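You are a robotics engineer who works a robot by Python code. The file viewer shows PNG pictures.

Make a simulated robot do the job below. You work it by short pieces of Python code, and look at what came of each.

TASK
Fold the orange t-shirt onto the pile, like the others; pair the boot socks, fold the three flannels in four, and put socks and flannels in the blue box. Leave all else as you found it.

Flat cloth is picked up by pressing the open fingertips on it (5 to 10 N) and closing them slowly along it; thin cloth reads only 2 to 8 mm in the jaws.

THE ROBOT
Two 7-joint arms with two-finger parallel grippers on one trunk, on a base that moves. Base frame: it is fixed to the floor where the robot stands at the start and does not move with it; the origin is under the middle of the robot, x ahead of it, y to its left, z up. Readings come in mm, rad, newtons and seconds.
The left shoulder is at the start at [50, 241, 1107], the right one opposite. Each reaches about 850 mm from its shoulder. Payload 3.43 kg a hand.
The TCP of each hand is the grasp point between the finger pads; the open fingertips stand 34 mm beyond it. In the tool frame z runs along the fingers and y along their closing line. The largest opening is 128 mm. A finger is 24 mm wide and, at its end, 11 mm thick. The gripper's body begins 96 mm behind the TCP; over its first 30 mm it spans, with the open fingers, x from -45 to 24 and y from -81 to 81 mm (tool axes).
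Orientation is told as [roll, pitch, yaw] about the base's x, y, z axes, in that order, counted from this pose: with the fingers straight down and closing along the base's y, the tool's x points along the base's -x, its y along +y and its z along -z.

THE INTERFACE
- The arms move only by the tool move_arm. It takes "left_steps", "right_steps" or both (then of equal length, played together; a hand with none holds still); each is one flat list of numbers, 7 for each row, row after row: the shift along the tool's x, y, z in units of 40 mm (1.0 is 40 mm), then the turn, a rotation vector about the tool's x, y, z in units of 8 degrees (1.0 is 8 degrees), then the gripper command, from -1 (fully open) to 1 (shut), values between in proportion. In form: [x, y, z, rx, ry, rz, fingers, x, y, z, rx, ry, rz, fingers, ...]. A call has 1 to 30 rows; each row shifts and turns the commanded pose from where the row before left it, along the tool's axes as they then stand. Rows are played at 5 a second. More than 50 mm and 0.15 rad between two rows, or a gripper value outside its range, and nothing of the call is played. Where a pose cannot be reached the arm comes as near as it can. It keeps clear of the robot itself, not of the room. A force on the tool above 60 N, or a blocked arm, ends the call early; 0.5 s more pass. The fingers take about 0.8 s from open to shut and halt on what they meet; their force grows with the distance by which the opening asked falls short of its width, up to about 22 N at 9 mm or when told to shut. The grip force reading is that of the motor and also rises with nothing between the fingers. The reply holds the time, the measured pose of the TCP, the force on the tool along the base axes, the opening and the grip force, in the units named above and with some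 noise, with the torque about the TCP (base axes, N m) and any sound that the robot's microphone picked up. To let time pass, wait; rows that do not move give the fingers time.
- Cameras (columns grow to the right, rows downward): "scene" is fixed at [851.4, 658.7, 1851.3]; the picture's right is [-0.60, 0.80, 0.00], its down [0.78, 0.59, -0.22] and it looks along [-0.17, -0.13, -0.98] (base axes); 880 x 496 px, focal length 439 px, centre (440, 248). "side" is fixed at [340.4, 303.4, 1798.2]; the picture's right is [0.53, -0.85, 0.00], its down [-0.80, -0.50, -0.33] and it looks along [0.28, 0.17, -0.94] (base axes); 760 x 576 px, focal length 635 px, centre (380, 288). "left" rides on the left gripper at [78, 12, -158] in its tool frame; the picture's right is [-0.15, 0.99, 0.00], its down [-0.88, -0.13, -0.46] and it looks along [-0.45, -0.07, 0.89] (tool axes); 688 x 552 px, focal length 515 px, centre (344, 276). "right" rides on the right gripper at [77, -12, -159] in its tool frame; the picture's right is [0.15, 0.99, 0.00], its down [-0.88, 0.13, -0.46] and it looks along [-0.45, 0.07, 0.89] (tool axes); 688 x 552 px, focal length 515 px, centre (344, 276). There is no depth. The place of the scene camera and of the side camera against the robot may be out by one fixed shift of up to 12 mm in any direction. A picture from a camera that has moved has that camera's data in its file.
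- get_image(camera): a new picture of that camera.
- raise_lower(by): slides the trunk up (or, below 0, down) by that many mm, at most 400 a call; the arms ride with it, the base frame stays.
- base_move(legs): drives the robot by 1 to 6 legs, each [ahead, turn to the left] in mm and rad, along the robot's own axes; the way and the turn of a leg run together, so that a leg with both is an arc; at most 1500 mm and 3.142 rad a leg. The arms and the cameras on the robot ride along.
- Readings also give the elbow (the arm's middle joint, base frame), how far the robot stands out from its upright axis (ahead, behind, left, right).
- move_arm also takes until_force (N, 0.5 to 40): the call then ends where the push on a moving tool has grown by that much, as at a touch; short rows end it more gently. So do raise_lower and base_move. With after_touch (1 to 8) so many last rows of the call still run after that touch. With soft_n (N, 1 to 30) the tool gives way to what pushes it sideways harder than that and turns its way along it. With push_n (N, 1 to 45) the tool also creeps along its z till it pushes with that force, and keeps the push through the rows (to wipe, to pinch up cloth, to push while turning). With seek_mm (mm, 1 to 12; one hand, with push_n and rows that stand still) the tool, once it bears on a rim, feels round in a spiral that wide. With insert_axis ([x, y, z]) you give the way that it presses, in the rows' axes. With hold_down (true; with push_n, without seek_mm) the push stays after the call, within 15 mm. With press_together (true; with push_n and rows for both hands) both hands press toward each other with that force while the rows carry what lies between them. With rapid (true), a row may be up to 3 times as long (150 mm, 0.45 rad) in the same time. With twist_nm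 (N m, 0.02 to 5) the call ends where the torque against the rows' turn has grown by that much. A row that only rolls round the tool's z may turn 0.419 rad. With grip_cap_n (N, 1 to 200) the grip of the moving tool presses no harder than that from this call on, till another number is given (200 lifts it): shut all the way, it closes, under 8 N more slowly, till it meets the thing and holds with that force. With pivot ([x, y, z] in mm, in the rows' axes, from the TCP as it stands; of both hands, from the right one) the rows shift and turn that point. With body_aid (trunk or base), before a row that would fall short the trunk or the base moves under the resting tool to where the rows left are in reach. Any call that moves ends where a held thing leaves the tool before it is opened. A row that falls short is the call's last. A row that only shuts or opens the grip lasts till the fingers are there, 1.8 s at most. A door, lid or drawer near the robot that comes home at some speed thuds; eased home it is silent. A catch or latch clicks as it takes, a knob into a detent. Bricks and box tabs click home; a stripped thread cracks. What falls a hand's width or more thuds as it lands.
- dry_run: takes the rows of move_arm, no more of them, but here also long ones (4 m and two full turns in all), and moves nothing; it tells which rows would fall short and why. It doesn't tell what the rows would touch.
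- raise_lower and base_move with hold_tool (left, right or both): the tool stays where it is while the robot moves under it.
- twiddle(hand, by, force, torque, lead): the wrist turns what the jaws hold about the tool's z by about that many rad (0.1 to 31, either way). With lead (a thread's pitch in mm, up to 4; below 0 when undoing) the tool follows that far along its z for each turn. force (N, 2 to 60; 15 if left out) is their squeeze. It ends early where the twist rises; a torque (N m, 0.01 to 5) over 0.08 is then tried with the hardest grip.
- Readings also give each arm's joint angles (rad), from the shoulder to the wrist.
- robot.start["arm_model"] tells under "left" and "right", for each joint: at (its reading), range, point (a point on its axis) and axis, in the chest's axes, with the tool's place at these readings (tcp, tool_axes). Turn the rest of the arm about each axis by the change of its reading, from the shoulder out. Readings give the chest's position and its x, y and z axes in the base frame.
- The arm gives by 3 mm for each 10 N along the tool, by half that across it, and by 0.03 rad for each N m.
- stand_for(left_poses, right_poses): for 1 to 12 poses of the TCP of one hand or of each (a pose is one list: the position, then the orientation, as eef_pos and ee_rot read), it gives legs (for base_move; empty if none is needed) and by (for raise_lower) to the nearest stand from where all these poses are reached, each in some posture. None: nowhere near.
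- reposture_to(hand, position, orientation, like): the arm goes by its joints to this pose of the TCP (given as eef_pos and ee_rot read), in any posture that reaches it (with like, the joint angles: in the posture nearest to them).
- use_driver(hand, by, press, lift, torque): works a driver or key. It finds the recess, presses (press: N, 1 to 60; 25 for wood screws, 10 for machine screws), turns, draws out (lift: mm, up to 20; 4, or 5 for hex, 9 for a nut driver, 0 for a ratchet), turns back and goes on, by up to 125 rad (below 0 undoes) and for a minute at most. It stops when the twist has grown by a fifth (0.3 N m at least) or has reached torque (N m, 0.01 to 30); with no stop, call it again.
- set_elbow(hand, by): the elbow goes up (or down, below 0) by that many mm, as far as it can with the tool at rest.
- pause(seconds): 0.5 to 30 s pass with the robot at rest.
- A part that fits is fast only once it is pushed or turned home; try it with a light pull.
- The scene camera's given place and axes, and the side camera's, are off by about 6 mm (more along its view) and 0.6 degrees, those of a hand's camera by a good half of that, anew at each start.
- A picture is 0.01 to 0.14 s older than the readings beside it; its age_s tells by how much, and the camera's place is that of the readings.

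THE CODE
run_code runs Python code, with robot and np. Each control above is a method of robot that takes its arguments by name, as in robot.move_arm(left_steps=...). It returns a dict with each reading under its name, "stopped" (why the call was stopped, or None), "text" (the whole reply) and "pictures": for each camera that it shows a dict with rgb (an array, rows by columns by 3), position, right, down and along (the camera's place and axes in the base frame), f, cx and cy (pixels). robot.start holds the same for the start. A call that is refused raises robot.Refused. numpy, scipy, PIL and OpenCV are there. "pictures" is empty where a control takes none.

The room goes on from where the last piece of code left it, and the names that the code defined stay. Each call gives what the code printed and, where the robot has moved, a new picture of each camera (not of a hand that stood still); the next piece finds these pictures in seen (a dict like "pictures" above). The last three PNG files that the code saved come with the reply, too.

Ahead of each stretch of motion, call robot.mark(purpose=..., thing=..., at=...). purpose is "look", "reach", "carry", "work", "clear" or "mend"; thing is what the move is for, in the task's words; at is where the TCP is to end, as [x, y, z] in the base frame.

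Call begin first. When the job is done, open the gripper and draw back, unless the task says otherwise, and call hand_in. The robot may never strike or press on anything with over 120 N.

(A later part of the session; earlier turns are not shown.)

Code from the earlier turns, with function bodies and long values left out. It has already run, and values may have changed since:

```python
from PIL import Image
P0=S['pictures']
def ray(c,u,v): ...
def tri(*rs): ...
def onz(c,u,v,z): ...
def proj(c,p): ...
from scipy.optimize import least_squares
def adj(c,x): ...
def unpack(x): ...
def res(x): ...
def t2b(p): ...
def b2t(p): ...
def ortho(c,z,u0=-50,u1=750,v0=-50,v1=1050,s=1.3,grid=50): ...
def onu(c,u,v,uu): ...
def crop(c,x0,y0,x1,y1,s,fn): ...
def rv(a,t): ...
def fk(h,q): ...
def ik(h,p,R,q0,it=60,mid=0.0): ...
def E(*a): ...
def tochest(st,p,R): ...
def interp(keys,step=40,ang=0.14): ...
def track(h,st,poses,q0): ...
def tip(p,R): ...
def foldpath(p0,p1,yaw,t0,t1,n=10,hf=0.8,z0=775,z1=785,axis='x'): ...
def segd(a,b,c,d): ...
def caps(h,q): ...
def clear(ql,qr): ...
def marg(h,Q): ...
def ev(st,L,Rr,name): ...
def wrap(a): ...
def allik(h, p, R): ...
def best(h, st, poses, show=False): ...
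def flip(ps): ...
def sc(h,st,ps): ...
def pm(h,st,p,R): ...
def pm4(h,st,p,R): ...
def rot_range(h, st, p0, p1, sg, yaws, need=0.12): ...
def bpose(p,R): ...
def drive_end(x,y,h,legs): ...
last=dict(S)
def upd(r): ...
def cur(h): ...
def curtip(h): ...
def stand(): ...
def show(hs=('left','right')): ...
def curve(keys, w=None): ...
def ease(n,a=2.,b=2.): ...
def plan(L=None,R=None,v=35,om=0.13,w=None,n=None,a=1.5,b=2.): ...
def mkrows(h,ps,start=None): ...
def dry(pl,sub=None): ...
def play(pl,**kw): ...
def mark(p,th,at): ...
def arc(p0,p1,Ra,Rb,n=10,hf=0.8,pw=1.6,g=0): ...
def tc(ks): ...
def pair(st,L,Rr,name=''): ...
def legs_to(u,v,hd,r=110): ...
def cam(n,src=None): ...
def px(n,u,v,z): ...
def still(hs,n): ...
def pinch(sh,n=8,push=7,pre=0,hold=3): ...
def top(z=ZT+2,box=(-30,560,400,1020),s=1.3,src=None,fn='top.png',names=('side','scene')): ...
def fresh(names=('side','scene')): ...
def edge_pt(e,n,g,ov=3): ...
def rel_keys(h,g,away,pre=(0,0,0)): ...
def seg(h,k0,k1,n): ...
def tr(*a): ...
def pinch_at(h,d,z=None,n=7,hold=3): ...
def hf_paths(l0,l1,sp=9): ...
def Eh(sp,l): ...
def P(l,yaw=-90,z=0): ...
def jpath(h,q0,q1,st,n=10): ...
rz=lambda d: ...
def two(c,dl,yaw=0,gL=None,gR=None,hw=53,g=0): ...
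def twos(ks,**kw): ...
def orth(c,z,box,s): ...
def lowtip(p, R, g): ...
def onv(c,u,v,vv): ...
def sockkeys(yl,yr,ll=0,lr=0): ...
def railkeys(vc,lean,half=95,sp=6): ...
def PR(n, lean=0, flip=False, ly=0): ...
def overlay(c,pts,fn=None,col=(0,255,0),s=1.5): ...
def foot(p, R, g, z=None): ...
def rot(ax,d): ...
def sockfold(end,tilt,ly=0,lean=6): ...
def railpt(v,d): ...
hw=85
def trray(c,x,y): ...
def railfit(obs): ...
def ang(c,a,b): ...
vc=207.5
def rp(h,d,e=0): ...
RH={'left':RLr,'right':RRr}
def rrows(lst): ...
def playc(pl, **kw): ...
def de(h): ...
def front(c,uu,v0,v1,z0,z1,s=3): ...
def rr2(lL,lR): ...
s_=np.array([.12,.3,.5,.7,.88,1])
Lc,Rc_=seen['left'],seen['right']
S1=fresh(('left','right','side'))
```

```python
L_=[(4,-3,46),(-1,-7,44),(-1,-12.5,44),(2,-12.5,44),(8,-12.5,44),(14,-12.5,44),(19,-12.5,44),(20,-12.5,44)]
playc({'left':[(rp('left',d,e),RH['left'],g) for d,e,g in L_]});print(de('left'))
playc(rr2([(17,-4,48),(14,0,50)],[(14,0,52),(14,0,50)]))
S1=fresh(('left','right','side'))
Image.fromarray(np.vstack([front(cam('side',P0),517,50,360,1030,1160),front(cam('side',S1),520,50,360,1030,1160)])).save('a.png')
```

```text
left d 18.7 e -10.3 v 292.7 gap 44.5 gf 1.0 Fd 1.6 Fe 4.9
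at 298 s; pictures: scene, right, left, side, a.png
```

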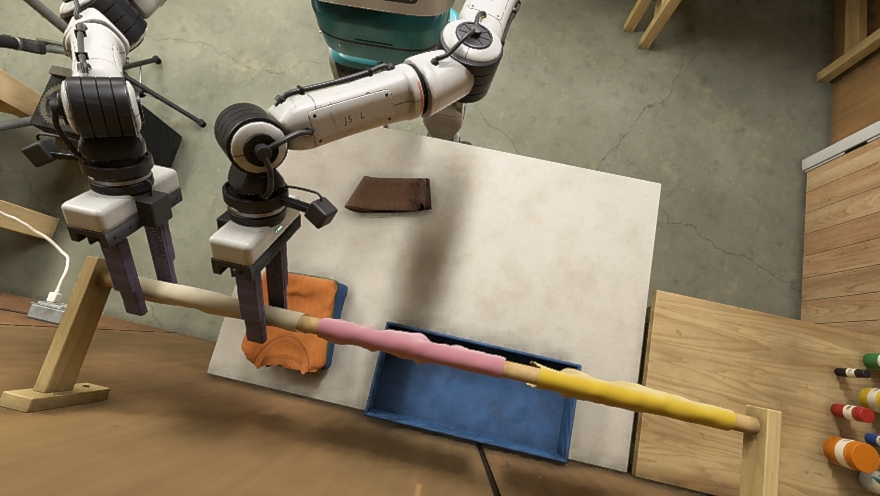

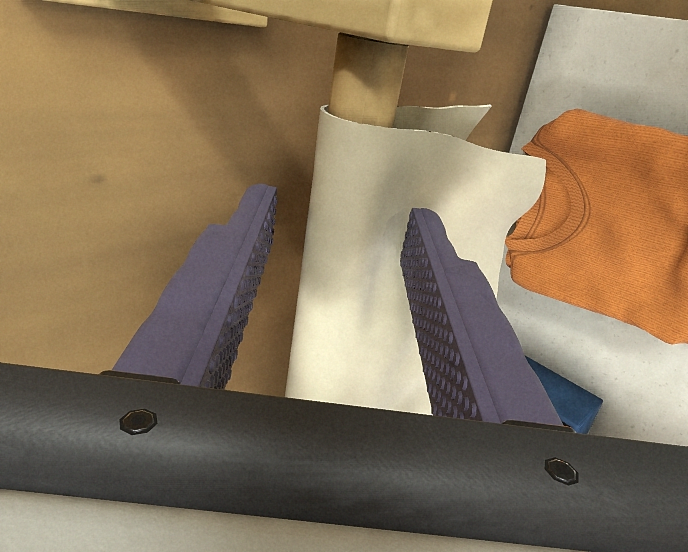

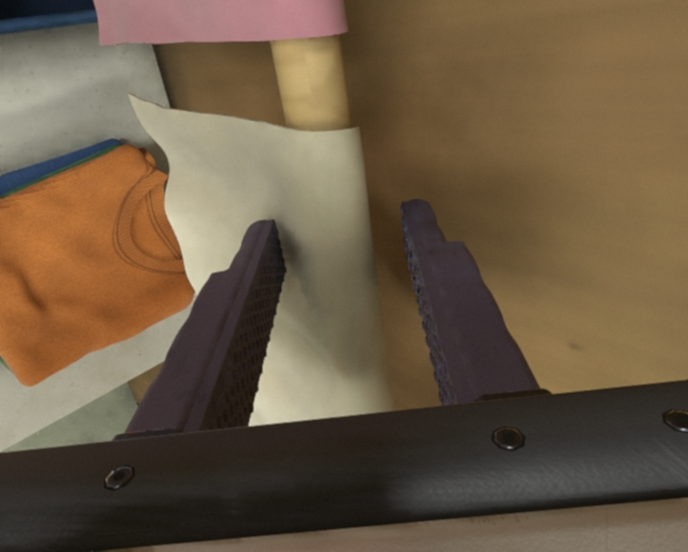

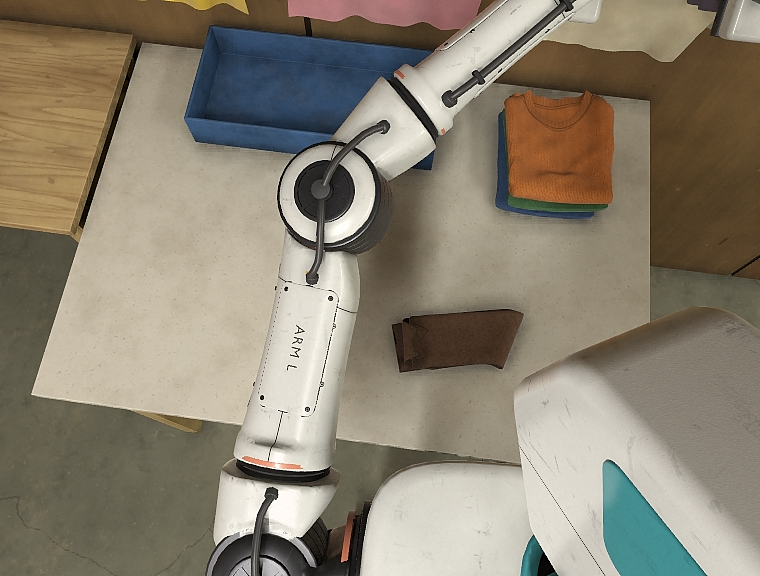

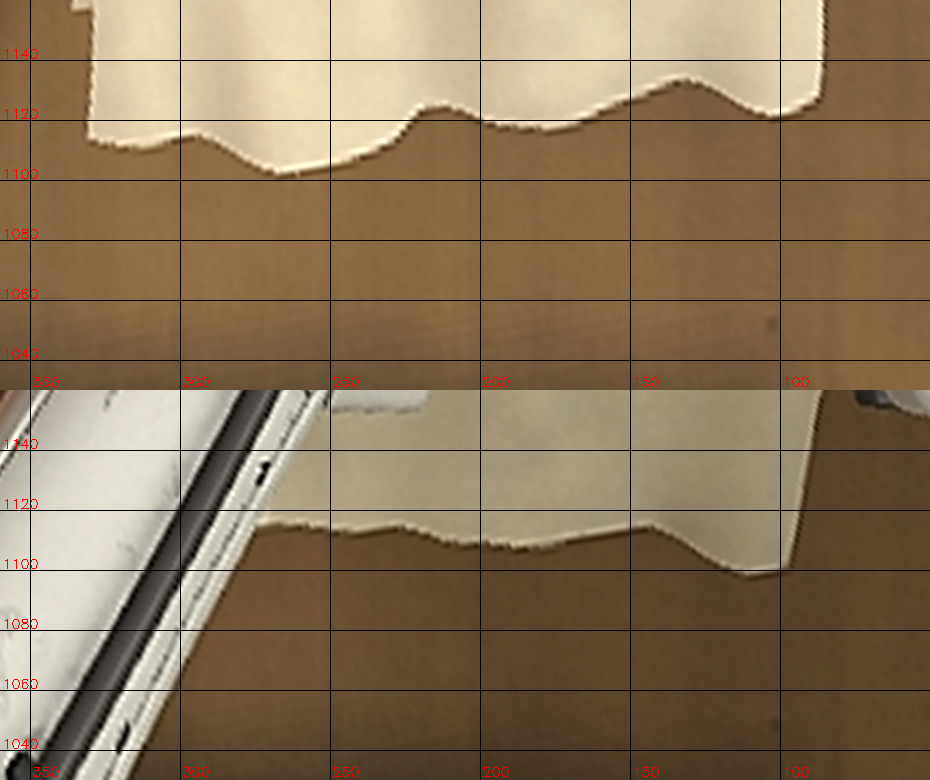

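```python
Lc,Rc_=seen['left'],seen['right']
print('L front',onu(Lc,130,95,522).round(),'fold',onu(Lc,325,131,522).round())
print('R front',onu(Rc_,546,159,518).round(),'back',onu(Rc_,491,105,540).round(),'fold',onu(Rc_,355,122,522).round())
```

```text
L front [ 522.  350. 1110.] fold [ 522.  338. 1247.]
R front [ 518.   96. 1110.] back [ 540.   74. 1139.] fold [ 522.   75. 1252.]
at 298 s; pictures: none, as the robot has not moved
```

```python
mark('reach','cream flannel',rp('left',-46))
playc(rrows([(14,0,34),(14,0,24),(14,0,0),(14,0,0),(14,0,0)]),grip_cap_n=12)
print(de('left'));print(de('right'))
if max(last['left_finger_gap'],last['right_finger_gap'])>26:
    playc(rrows([(14,0,0)]*2));print(de('left'));print(de('right'))
playc(rrows([(d_,0,0) for d_ in(11,7,3,0,-3,-5.5,-7.5,-9,-10,-10.5,-11,-11,-11,-11)]))
print(de('left'));print(de('right'))
```

```text
left d 14.0 e -0.3 v 292.8 gap 23.9 gf 10.1 Fd 3.9 Fe 0.5
right d 13.3 e 0.1 v 122.4 gap 23.9 gf 10.7 Fd -0.4 Fe 2.2
left d -16.4 e -2.2 v 291.3 gap 4.1 gf 10.7 Fd -4.9 Fe -5.5
right d -15.5 e -0.4 v 122.9 gap 9.7 gf 10.2 Fd -0.8 Fe 0.9
at 304 s; pictures: scene, right, left, side
```

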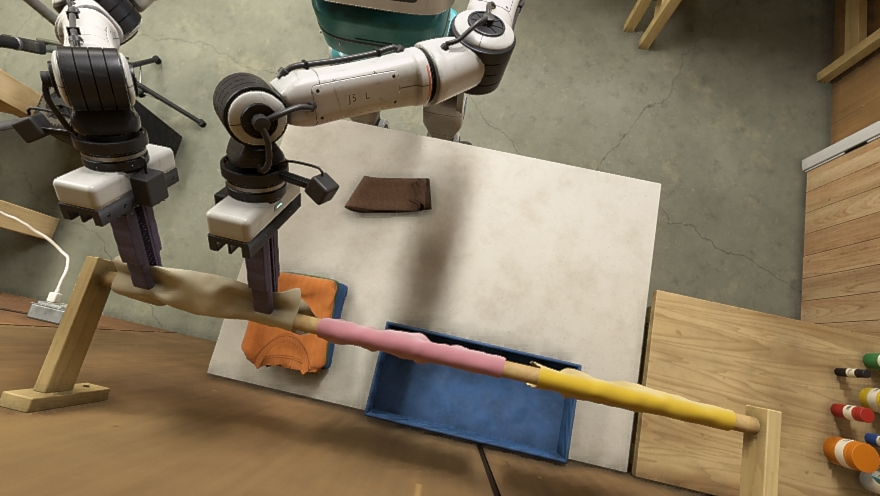

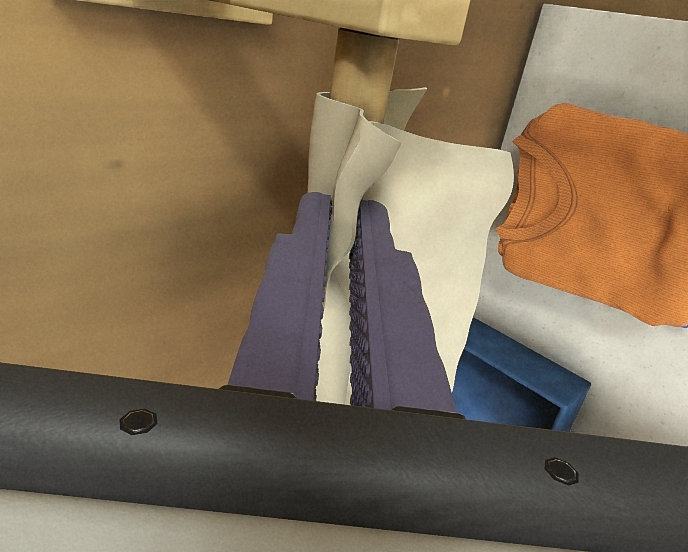

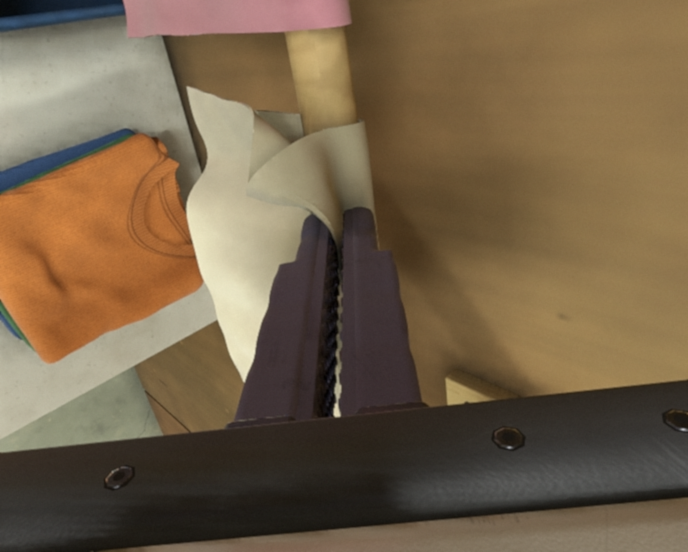

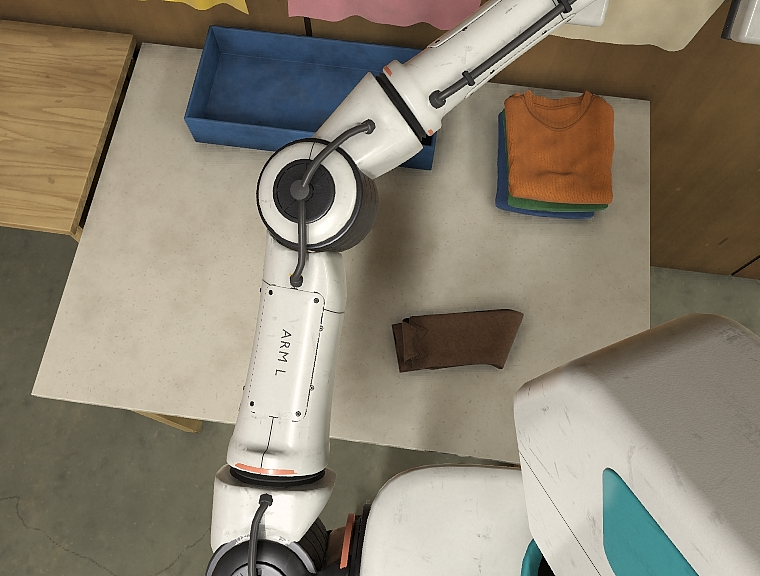

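```python
playc(rrows([(-12,0,0),(-13.5,0,0),(-15,0,0),(-15,0,0)]),grip_cap_n=200)
print(de('left'));print(de('right'))
def two_at(u,z,vcen,lean,hw_=None,yaw=0):
    hw_=hw if hw_ is None else hw_
    return [(np.array([u,vcen,z],float)+rz(yaw)@np.array([0,sg*hw_,0]),rz(yaw)@P(lean,y),0) for sg,y in((1,-90),(-1,90))]
def plan2(keys,**kw): return plan(L=[k[0] for k in keys],R=[k[1] for k in keys],**kw)
if max(last['left_finger_gap'],last['right_finger_gap'])<8:
    mark('carry','cream flannel',[330,340,1250])
    pl=plan2([two_at(490,1290,vc,45),two_at(430,1310,vc+10,45),two_at(350,1230,255,45)],v=22)
    d=dry(pl)
    if 'fall short' not in d['text']: play(pl);show()
```

```text
left d -17.7 e -0.3 v 291.8 gap 2.4 gf 21.6 Fd -0.4 Fe 0.0
right d -16.9 e -0.2 v 123.2 gap 7.3 gf 22.2 Fd -0.4 Fe -0.7
dry 15 rows: every row is in reach
["left joints allow a turn about the tool's z of: [2.793, -3.316]", "right joints allow a turn about the tool's z of: [3.316, -2.793]"]
miss {'left': [1.5, -0.3, -1.7], 'right': [1.3, -0.4, -1.8]}
t 309.6 stopped None stand [-192.78  258.56    2.05 1224.2 ]
  left tip [ 351.5   339.67 1228.28] z [ 0.7   0.   -0.71] x [-0.01  1.   -0.  ] F [ 2.55 -0.92 -2.  ] gap 2.4 gf 21.1 q [ 1.94  0.43 -1.34  1.83  1.23 -1.68 -0.26]
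  right tip [ 351.35  169.61 1228.25] z [ 0.71  0.   -0.71] x [ 0. -1.  0.] F [2.44 0.55 1.2 ] gap 2.4 gf 22.1 q [ 1.9   0.53 -1.29  1.91  1.21 -1.75 -0.26]
at 310 s; pictures: scene, right, left, side
```

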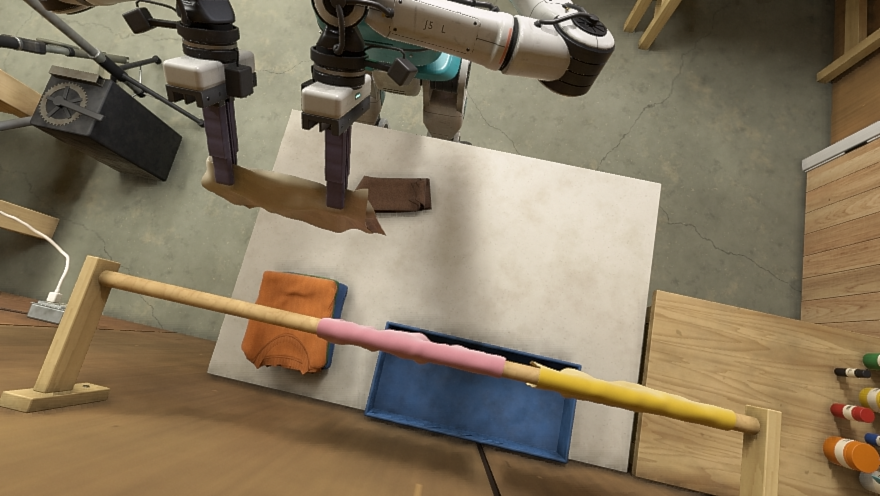

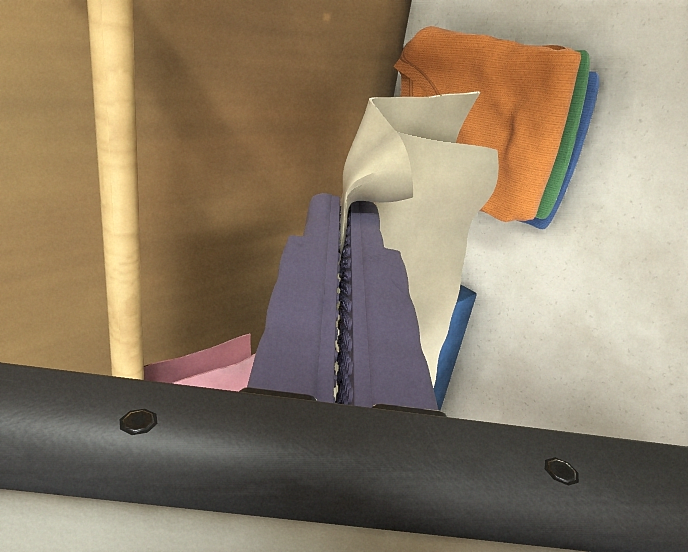

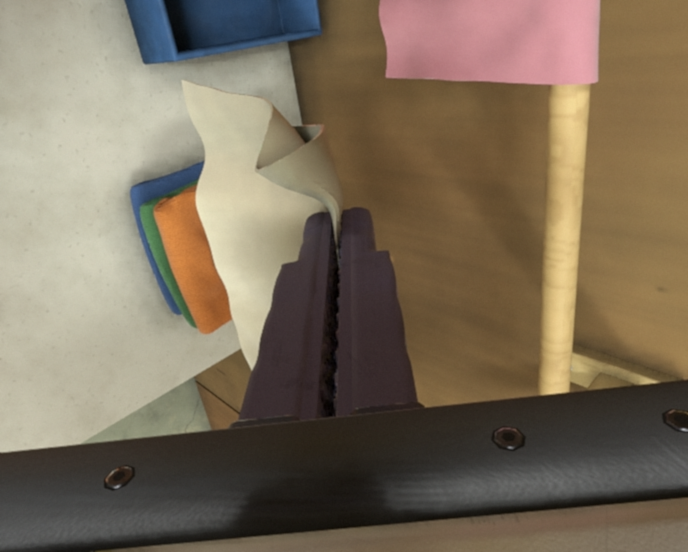

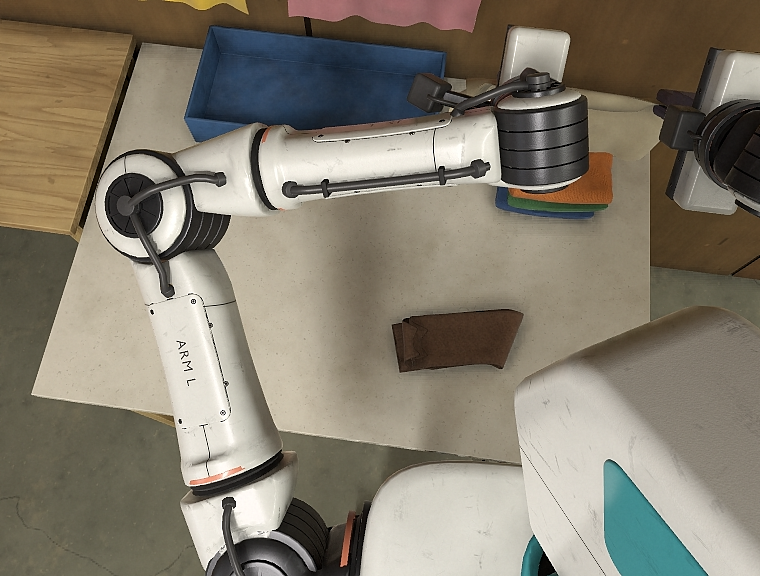

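```python
print([px('scene',x,y,0).round() for x,y in((628,28),(645,46),(820,78),(803,168))])
print(last['stands out'],last['trunk travel left (down, up)'])
# knees: triangulate not possible; rough place on planes
for z in(450,550,650,750): print(z,[px('scene',x,y,z).round() for x,y in((362,120),(445,138),(380,82),(455,75))])
def railkeys(vc,lean,half=105):
    return [[(np.array([540,vc+sg*half,1227.]),P(lean,yaw)),(np.array([490,vc+sg*half,1290.]),P(lean,yaw)),(np.array([430,vc+sg*half,1310.]),P(lean,yaw))] for sg,yaw in((1,-90),(-1,90))]
for lean in(45,50):
  for vcc in(497,797):
    L,R=railkeys(vcc,lean);pair((-193,647,0,1223),interp(L),interp(R),f'{vcc} {lean}')
```

```text
[array([-1143.,  1086.,     0.]), array([-1061.,  1178.,     0.]), array([-1064.,  2002.,     0.]), array([-588., 1942.,    0.])]
[560.0, 280.0, 420.0, 440.0] [-395.0, 7.0]
450 [array([-172.,   88.,  450.]), array([-167.,  387.,  450.]), array([-330.,  113.,  450.]), array([-414.,  370.,  450.])]
550 [array([-122.,  120.,  550.]), array([-118.,  397.,  550.]), array([-269.,  143.,  550.]), array([-348.,  381.,  550.])]
650 [array([-73., 151., 650.]), array([-69., 407., 650.]), array([-208.,  173.,  650.]), array([-281.,  392.,  650.])]
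750 [array([-24., 182., 750.]), array([-20., 417., 750.]), array([-148.,  202.,  750.]), array([-214.,  404.,  750.])]
497 45 {'left': [0.14, 0.14, 0.14, 0.14], 'right': [0.63, 0.63, 0.63, 0.63]} clear 110.15820250479698
797 45 {'left': [0.63, 0.63, 0.63, 0.63], 'right': [0.14, 0.14, 0.14, 0.14]} clear 110.14226790523585
497 50 {'left': [0.25, 0.25, 0.25, 0.25], 'right': [0.66, 0.62, 0.62, 0.66]} clear 110.15524309314591
797 50 {'left': [0.66, 0.62, 0.62, 0.66], 'right': [0.25, 0.25, 0.25, 0.25]} clear 110.12879261137005
at 310 s; pictures: none, as the robot has not moved
```

```python
s=stand()
def f(x):
    legs=[[-70,x[0]],[x[1],0],[70,-np.radians(s[2])-x[0]]];e=drive_end(s[0],s[1],np.radians(s[2]),legs);return legs,[e[0]+195,e[1]-647]
o=least_squares(lambda x:f(x)[1],[1.5,390]);legs=[[float(a),float(b)] for a,b in f(o.x)[0]];print(legs)
mark('carry','cream flannel',[350,732,1250])
r=upd(robot.base_move(legs=legs));print(r['stopped']);show()
```

```text
[[-70.0, 1.5423218460564943], [389.4551134485966, 0.0], [70.0, -1.5780273309155917]]
None
t 320.0 stopped None stand [-196.07  646.86   -1.91 1224.2 ]
  left tip [ 358.17  692.71 1227.82] z [ 0.7  -0.05 -0.71] x [ 0.07  1.   -0.  ] F [3.29 0.5  0.1 ] gap 2.4 gf 21.7 q [ 1.94  0.44 -1.34  1.83  1.22 -1.68 -0.26]
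  right tip [ 345.9   522.76 1228.25] z [ 0.7  -0.06 -0.71] x [-0.08 -1.    0.  ] F [ 0.88  1.47 -1.2 ] gap 2.4 gf 22.0 q [ 1.9   0.53 -1.29  1.91  1.21 -1.76 -0.25]
at 320 s; pictures: scene, right, left, side
```

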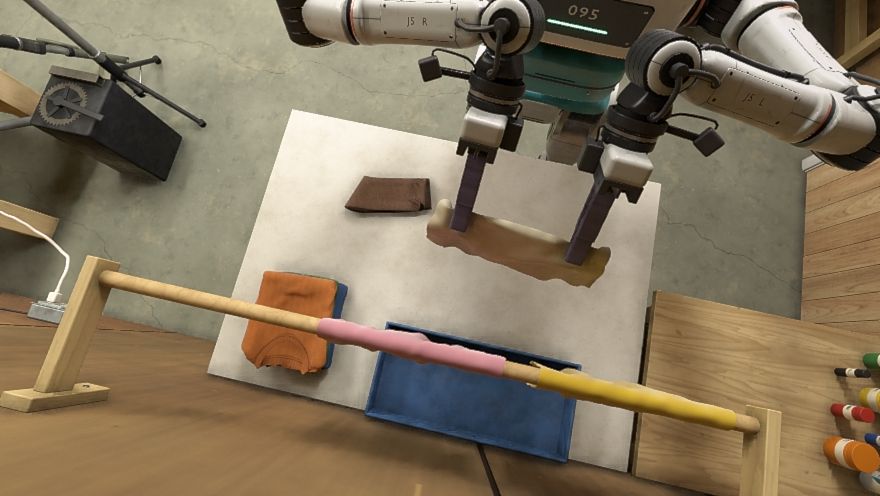

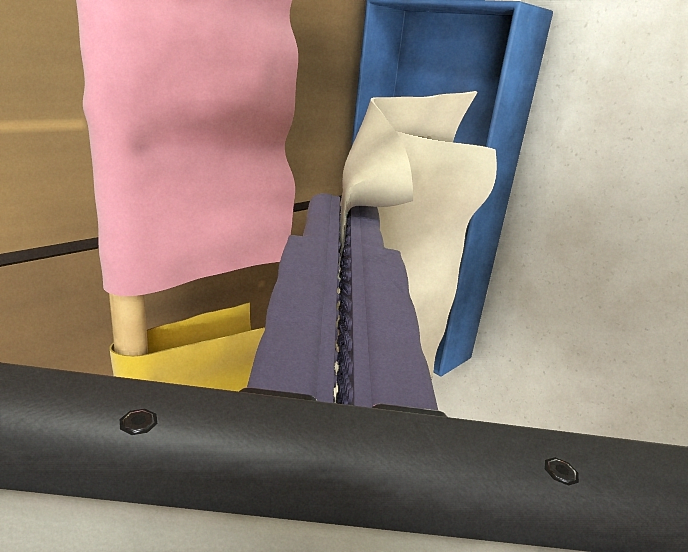

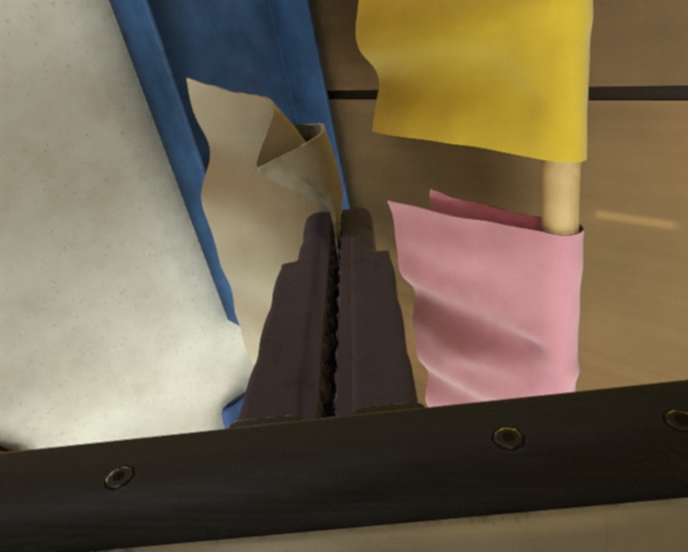

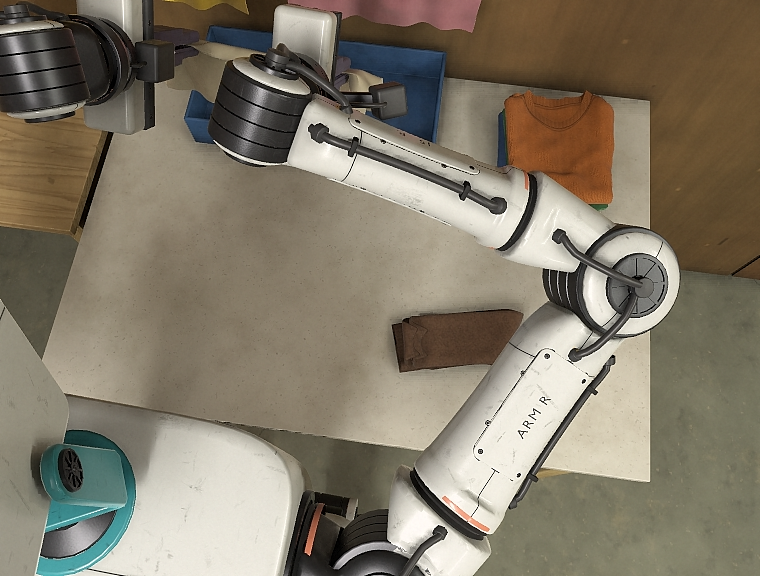

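```python
KEEP2={k:seen[k] for k in('left','right')}
st=stand()
def laykeys(cu,cv,yaw,hw_,l0=45,l1=52):
    # cu,cv: centre of the doubled flannel when laid
    a=rz(yaw)@np.array([1.,0,0]);c=np.array([cu,cv,0.])
    out=[]
    for s,z,l in((90,990,l0),(88,905,l0),(20,845,(l0+l1)/2),(-42,798,l1),(-100,805,l1)):
        q=c+a*s;out.append(two_at(q[0],z,q[1],l,hw_,yaw))
    return out
def foldkeys(cu,cv,yaw,dirn,tilt=55,ly0=12,ly1=12,W=250):
    # dirn=+1: right end is carried to the left
    b=rz(yaw)@np.array([0,1.,0])*dirn;c=np.array([cu,cv,0.])
    p0=c-b*(W/2-26)+[0,0,783];p1=c+b*(W/2-40)+[0,0,803]
    Ra=PR(-b[:2],5,dirn<0,ly0);Rb=PR(-b[:2],-tilt,dirn<0,ly1)
    return arc(p0,p1,Ra,Rb,n=10,hf=0.8)+[(p1+b*55+[0,0,5],Rb,16)]
for nm,cu,cv,yaw in(('A',370,490,0),('A',370,490,-12),('B',370,820,0),('B',370,820,12),('C',370,655,0)):
    ks=laykeys(cu,cv,yaw,85 if nm!='C' else 103)
    pair(st,interp([k[0][:2] for k in ks]),interp([k[1][:2] for k in ks]),f'{nm} {yaw} lay')
    for h,dirn in(('left',1),('right',-1)):
        print('   fold',h,[sc(h,st,tc(foldkeys(cu,cv,yaw,dirn,ly0=ly,ly1=ly))) for ly in(0,15)])
```

```text
A 0 lay {'left': [0.39, 0.04, 0.04, 0.19], 'right': [0.38, -0.57, 0.38, -0.57]} clear 70.10726260451645
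   fold left [[-9, -9, -9, -9], [-9, -9, -9, -9]]
   fold right [[-9, -9, -9, -9], [-9, -9, -9, -9]]
A -12 lay {'left': [0.43, -0.47, 0.13, 0.1], 'right': [0.38, -0.11, 0.13, -0.11]} clear 70.0775080821409
   fold left [[-9, -9, -9, -9], [-9, -9, -9, -9]]
   fold right [[-9, -9, -9, -9], [-9.0, 0.49, 0.49, -9.0]]
B 0 lay {'left': [0.34, -0.43, 0.34, -0.43], 'right': [0.23, -0.08, -0.08, 0.13]} clear 70.02065889057056
   fold left [[-9, -9, -9, -9], [-9, -9, -9, -9]]
   fold right [[-9, -9, -9, -9], [-9, -9, -9, -9]]
B 12 lay {'left': [0.33, -0.17, 0.15, -0.17], 'right': [0.26, -0.51, 0.14, 0.14]} clear 70.07732959713809
   fold left [[-9.0, 0.44, 0.44, -9.0], [-0.47, 0.65, 0.65, -0.47]]
   fold right [[-9, -9, -9, -9], [-9, -9, -9, -9]]
C 0 lay {'left': [0.44, -0.05, 0.11, -0.05], 'right': [0.51, 0.0, 0.11, 0.0]} clear 106.07632530143465
   fold left [[-9, -9, -9, -9], [-9.0, 0.11, 0.11, -9.0]]
   fold right [[-9, -9, -9, -9], [-9, -9, -9, -9]]
at 320 s; pictures: none, as the robot has not moved
```

```python
for cu in(290,320):
  for nm,cv,yaw,h,dirn in(('A',500,-10,'right',-1),('B',820,10,'left',1),('C',660,0,'left',1),('C',660,0,'right',-1)):
    ks=laykeys(cu,cv,yaw,103)
    pair(st,interp([k[0][:2] for k in ks]),interp([k[1][:2] for k in ks]),f'{cu} {nm} {yaw} lay')
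    print('   fold',h,[max(sc(h,st,tc(foldkeys(cu,cv,yaw,dirn,ly0=ly,ly1=ly)))) for ly in(0,8,15,22)])
```

```text
290 A -10 lay {'left': [0.45, 0.08, 0.22, 0.08], 'right': [0.2, -0.23, 0.1, -0.23]} clear 106.07322750040342
   fold right [0.5, 0.57, 0.6, 0.51]
290 B 10 lay {'left': [0.17, -0.38, 0.11, -0.38], 'right': [0.42, 0.11, 0.13, 0.11]} clear 106.05897774430917
   fold left [0.67, 0.65, 0.55, 0.46]
290 C 0 lay {'left': [0.28, -0.08, 0.21, -0.08], 'right': [0.36, -0.01, 0.23, -0.01]} clear 106.09115692794944
   fold left [0.18, 0.25, 0.29, 0.31]
290 C 0 lay {'left': [0.28, -0.08, 0.21, -0.08], 'right': [0.36, -0.01, 0.23, -0.01]} clear 106.09115692794944
   fold right [-9.0, 0.03, 0.1, 0.13]
320 A -10 lay {'left': [0.53, 0.08, 0.14, 0.08], 'right': [0.26, -0.21, 0.1, -0.21]} clear 106.07678081355357
   fold right [0.42, 0.52, 0.57, 0.61]
320 B 10 lay {'left': [0.21, -0.33, 0.19, -0.33], 'right': [0.39, 0.04, 0.05, 0.12]} clear 106.05584696770495
   fold left [0.62, 0.69, 0.67, 0.57]
320 C 0 lay {'left': [0.33, -0.08, 0.17, -0.08], 'right': [0.41, -0.01, 0.19, -0.01]} clear 106.08392938907241
   fold left [0.06, 0.19, 0.25, 0.28]
320 C 0 lay {'left': [0.33, -0.08, 0.17, -0.08], 'right': [0.41, -0.01, 0.19, -0.01]} clear 106.08392938907241
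   fold right [-9, -0.08, 0.03, 0.09]
at 320 s; pictures: none, as the robot has not moved
```

```python
def laypath(cu,cv,yaw,hw_,l0=45,l1=52,zend=806):
    a=rz(yaw)@np.array([1.,0,0]);c=np.array([cu,cv,0.]);out=[]
    for s,z,l in((92,985,l0),(96,905,l0),(62,868,l0+1),(10,832,l0+4),(-38,zend,l1)):
        q=c+a*s;out.append(two_at(q[0],z,q[1],l,hw_,yaw))
    return out
ks=laypath(335,520,-8,85)
mark('carry','cream flannel',ks[-1][0][0]+[-27,0,21])
pl=plan2(ks,v=30,w=[170,80,75,95,90]);d=dry(pl)
print([p[0].round().tolist() for p in pl['right']])
if 'fall short' not in d['text']: play(pl);show()
top(z=785,box=(150,520,330,720),s=2.2,src=fresh(),fn='t0.png')
```

```text
dry 37 rows: every row is in reach
[[349.0, 518.0, 1220.0], [358.0, 504.0, 1196.0], [366.0, 491.0, 1172.0], [374.0, 479.0, 1149.0], [382.0, 468.0, 1127.0], [389.0, 458.0, 1106.0], [395.0, 448.0, 1085.0], [400.0, 440.0, 1065.0], [405.0, 434.0, 1046.0], [409.0, 429.0, 1028.0], [412.0, 425.0, 1010.0], [414.0, 423.0, 992.0], [415.0, 423.0, 976.0], [416.0, 423.0, 959.0], [417.0, 423.0, 943.0], [418.0, 423.0, 929.0], [418.0, 422.0, 916.0], [418.0, 422.0, 905.0], [416.0, 423.0, 896.0], [410.0, 424.0, 888.0], [403.0, 425.0, 882.0], [394.0, 426.0, 875.0], [386.0, 427.0, 869.0], [379.0, 428.0, 863.0], [371.0, 429.0, 857.0], [363.0, 430.0, 851.0], [355.0, 431.0, 846.0], [347.0, 432.0, 841.0], [339.0, 434.0, 836.0], [331.0, 435.0, 831.0], [324.0, 436.0, 826.0], [316.0, 437.0, 822.0], [308.0, 438.0, 818.0], [301.0, 439.0, 814.0], [293.0, 440.0, 810.0], [287.0, 441.0, 807.0], [286.0, 441.0, 806.0]]
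["left joints allow a turn about the tool's z of: [4.014, -3.665]", "right joints allow a turn about the tool's z of: [4.014, -3.84]"]
miss {'left': [-0.2, 0.7, 0.0], 'right': [-0.7, -0.2, 0.8]}
t 328.9 stopped None stand [-196.11  646.77   -1.91 1224.5 ]
  left tip [309.02 610.18 806.01] z [ 0.78 -0.11 -0.61] x [0.14 0.99 0.  ] F [3.9  0.88 0.5 ] gap 2.4 gf 21.7 q [ 1.13  0.17 -1.98  1.74  0.11 -1.42  0.33]
  right tip [284.85 440.96 806.79] z [ 0.78 -0.12 -0.62] x [-0.14 -0.99  0.  ] F [ 3.3   1.26 -1.3 ] gap 2.4 gf 21.8 q [ 0.95  0.78 -1.82  2.08 -0.11 -1.4   0.27]
at 329 s; pictures: scene, right, left, side, t0.png
```

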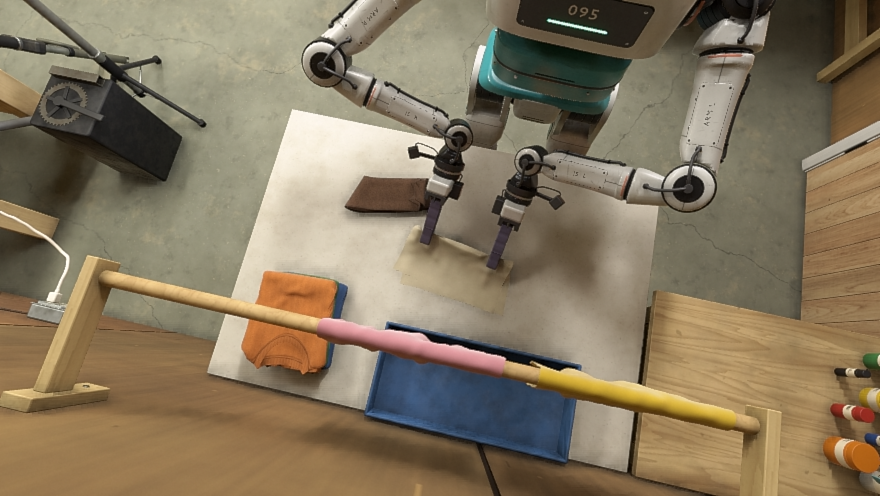

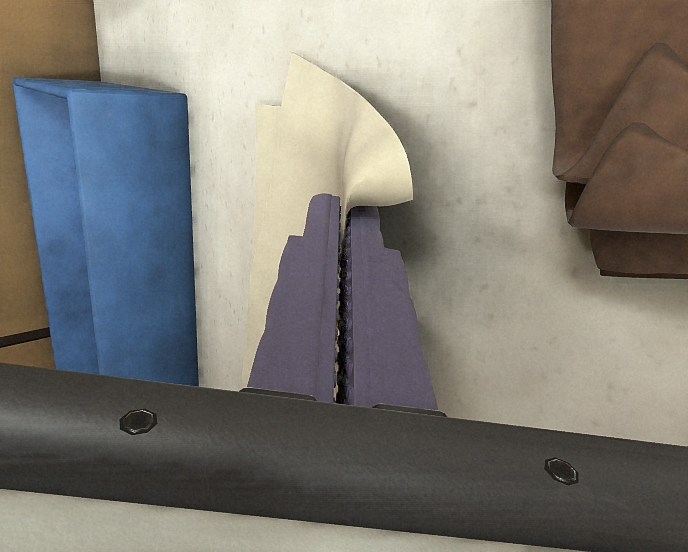

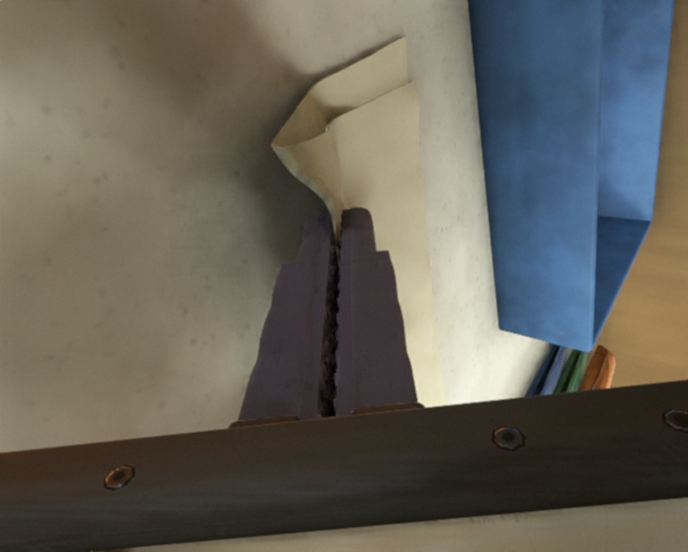

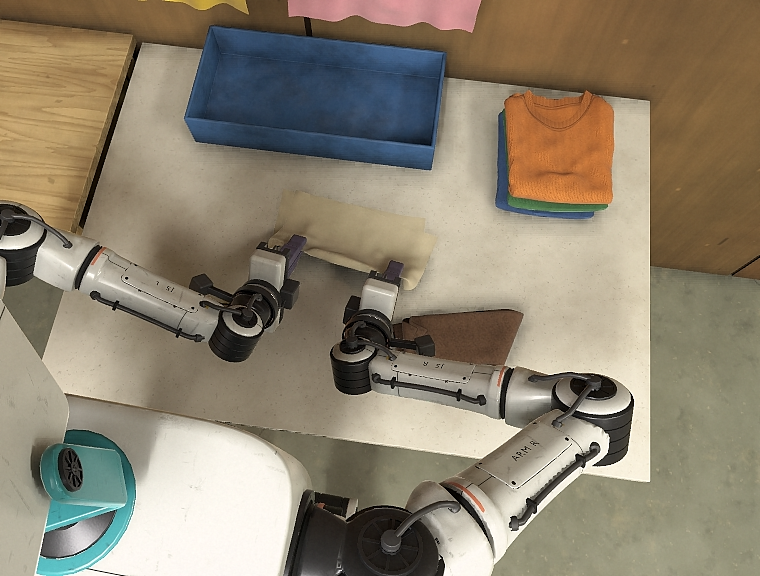

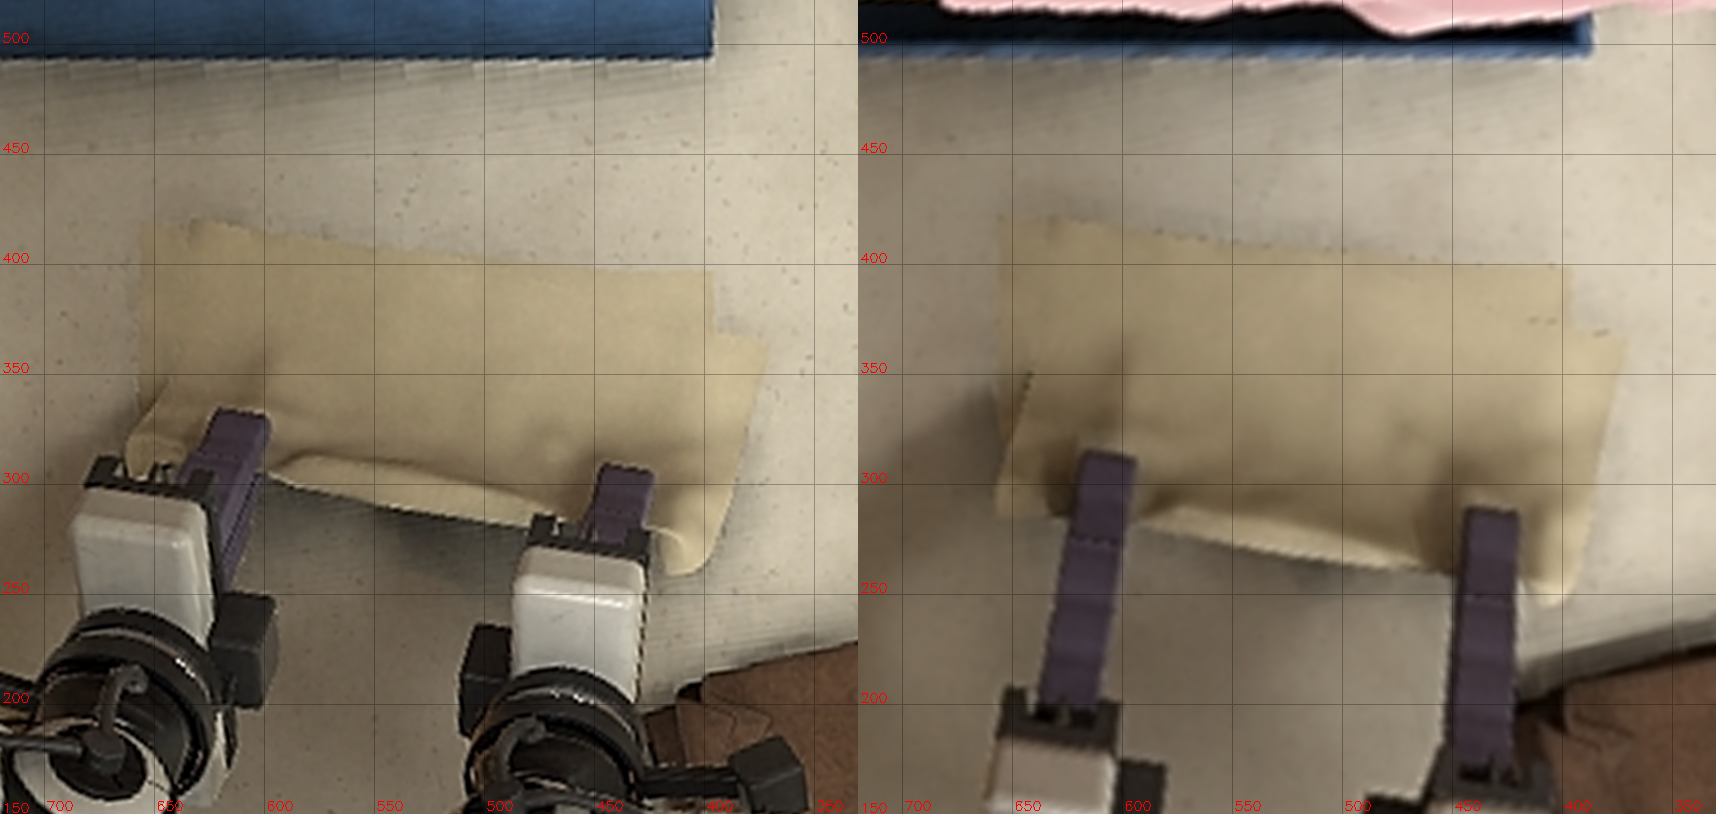

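```python
def release2(a,dist=58,g=16,dz=4):
    pl={}
    for h in('left','right'):
        p,R=curtip(h)
        pl[h]=[(p,R,g),(p,R,g),(p-a*3,R,g)]+[(p-a*(3+(dist-3)*s)+[0,0,dz*s],R,g) for s in(.15,.4,.65,.88,1)]
    return pl
a_=rz(-8)@np.array([1.,0,0])
pl=release2(a_,55);mark('clear','cream flannel',pl['left'][-1][0]+[-27,0,21])
d=dry(pl)
if 'fall short' not in d['text']: play(pl);show()
top(z=783,box=(200,470,330,720),s=2.3,src=fresh(),fn='t0.png')
```

```text
dry 8 rows: every row is in reach
["left joints allow a turn about the tool's z of: [4.014, -3.491]", "right joints allow a turn about the tool's z of: [3.84, -3.84]"]
miss {'left': [0.0, -0.1, -0.1], 'right': [-0.4, 0.2, 0.1]}
t 331.6 stopped None stand [-196.11  646.77   -1.91 1224.3 ]
  left tip [254.58 617.72 809.86] z [ 0.78 -0.11 -0.61] x [0.14 0.99 0.  ] F [ 3.31  0.05 -0.8 ] gap 16.4 gf 0.1 q [ 1.1   0.17 -2.03  1.89  0.06 -1.58  0.39]
  right tip [229.95 448.79 810.89] z [ 0.78 -0.12 -0.62] x [-0.14 -0.99  0.  ] F [ 1.56  2.26 -0.3 ] gap 16.4 gf 0.2 q [ 0.88  0.78 -1.88  2.21 -0.21 -1.55  0.31]
at 332 s; pictures: scene, right, left, side, t0.png
```

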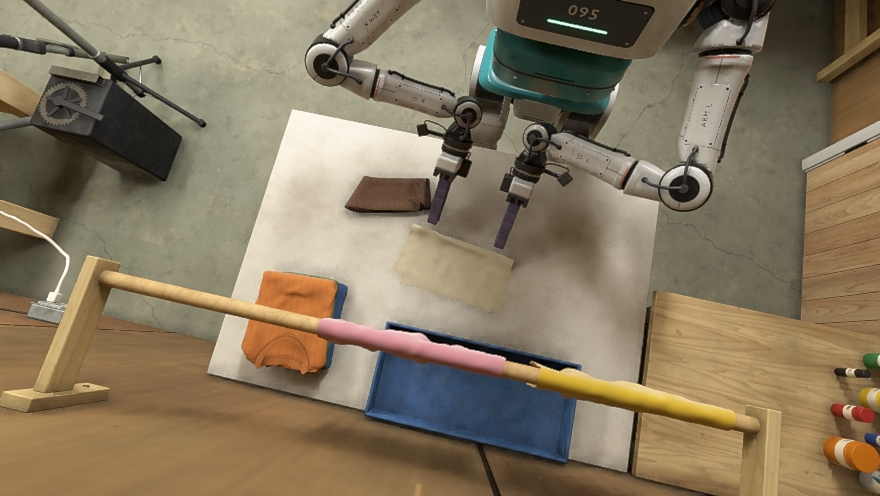

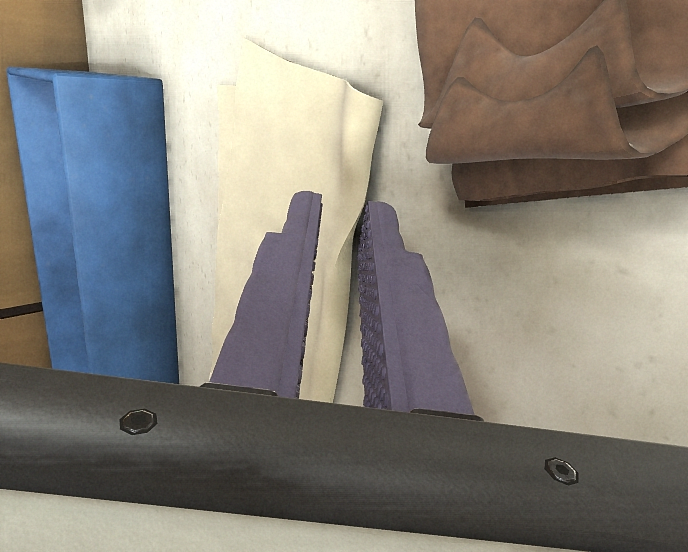

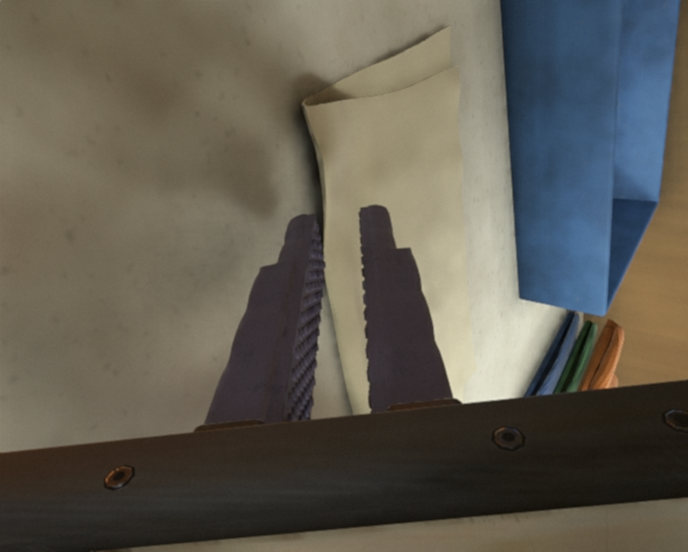

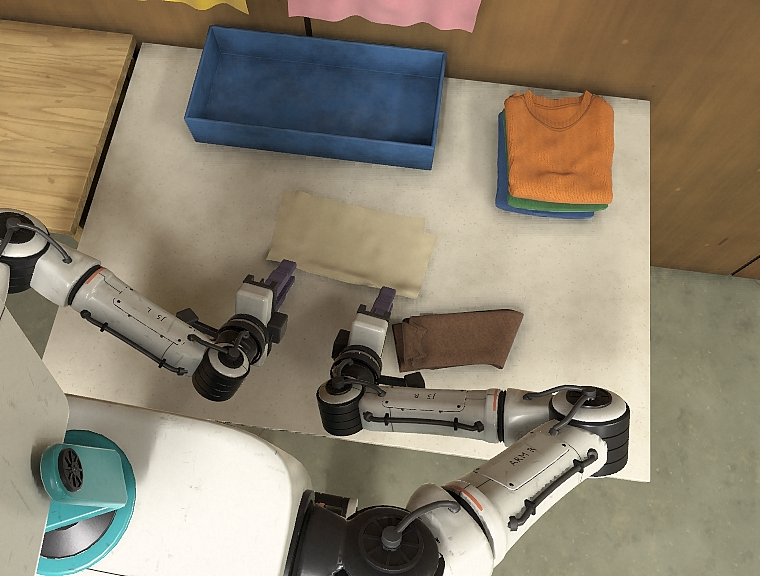

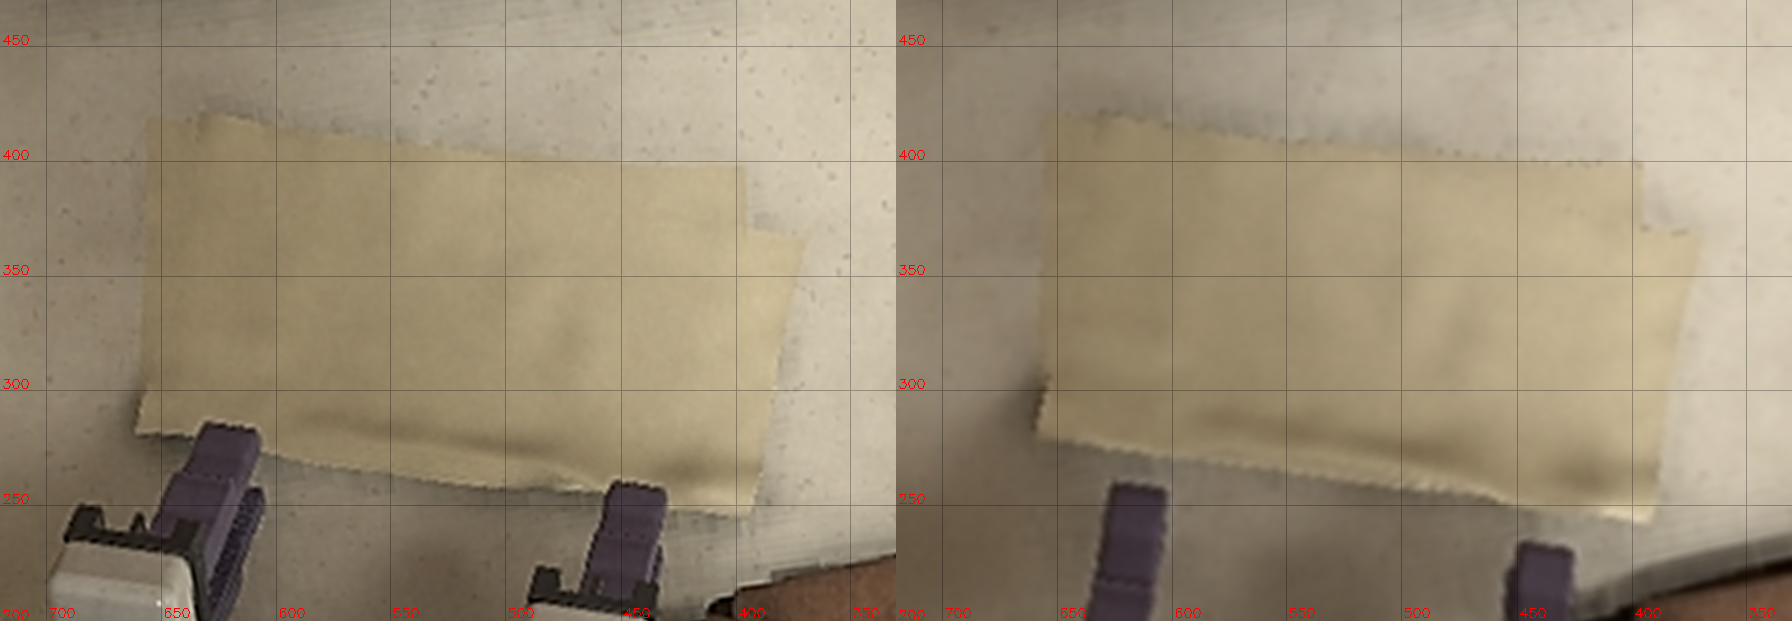

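```python
Lc,Rc_=seen['left'],seen['right']
for nm,c,x,y in(('TR',Rc_,243,38),('BR',Rc_,221,84),('FR',Rc_,382,101),('BL',Lc,449,27),('TL',Lc,457,67),('FL',Lc,304,102)):
    print(nm,[b2t(onz(c,x,y,z)).round(1)[:2].tolist() for z in(781,784,787)])
crop(Lc,280,10,480,150,5,'a.png');crop(Rc_,200,20,400,160,5,'b.png')
```

```text
TR [[365.6, 372.6], [360.2, 373.0], [354.7, 373.5]]
BR [[394.5, 398.5], [388.5, 398.4], [382.5, 398.3]]
FR [[245.3, 399.8], [242.1, 399.7], [238.9, 399.6]]
BL [[413.7, 657.5], [408.1, 658.5], [402.5, 659.6]]
TL [[417.9, 633.7], [412.2, 635.3], [406.5, 636.8]]
FL [[281.8, 661.3], [278.7, 662.3], [275.6, 663.3]]
at 332 s; pictures: a.png, b.png
```

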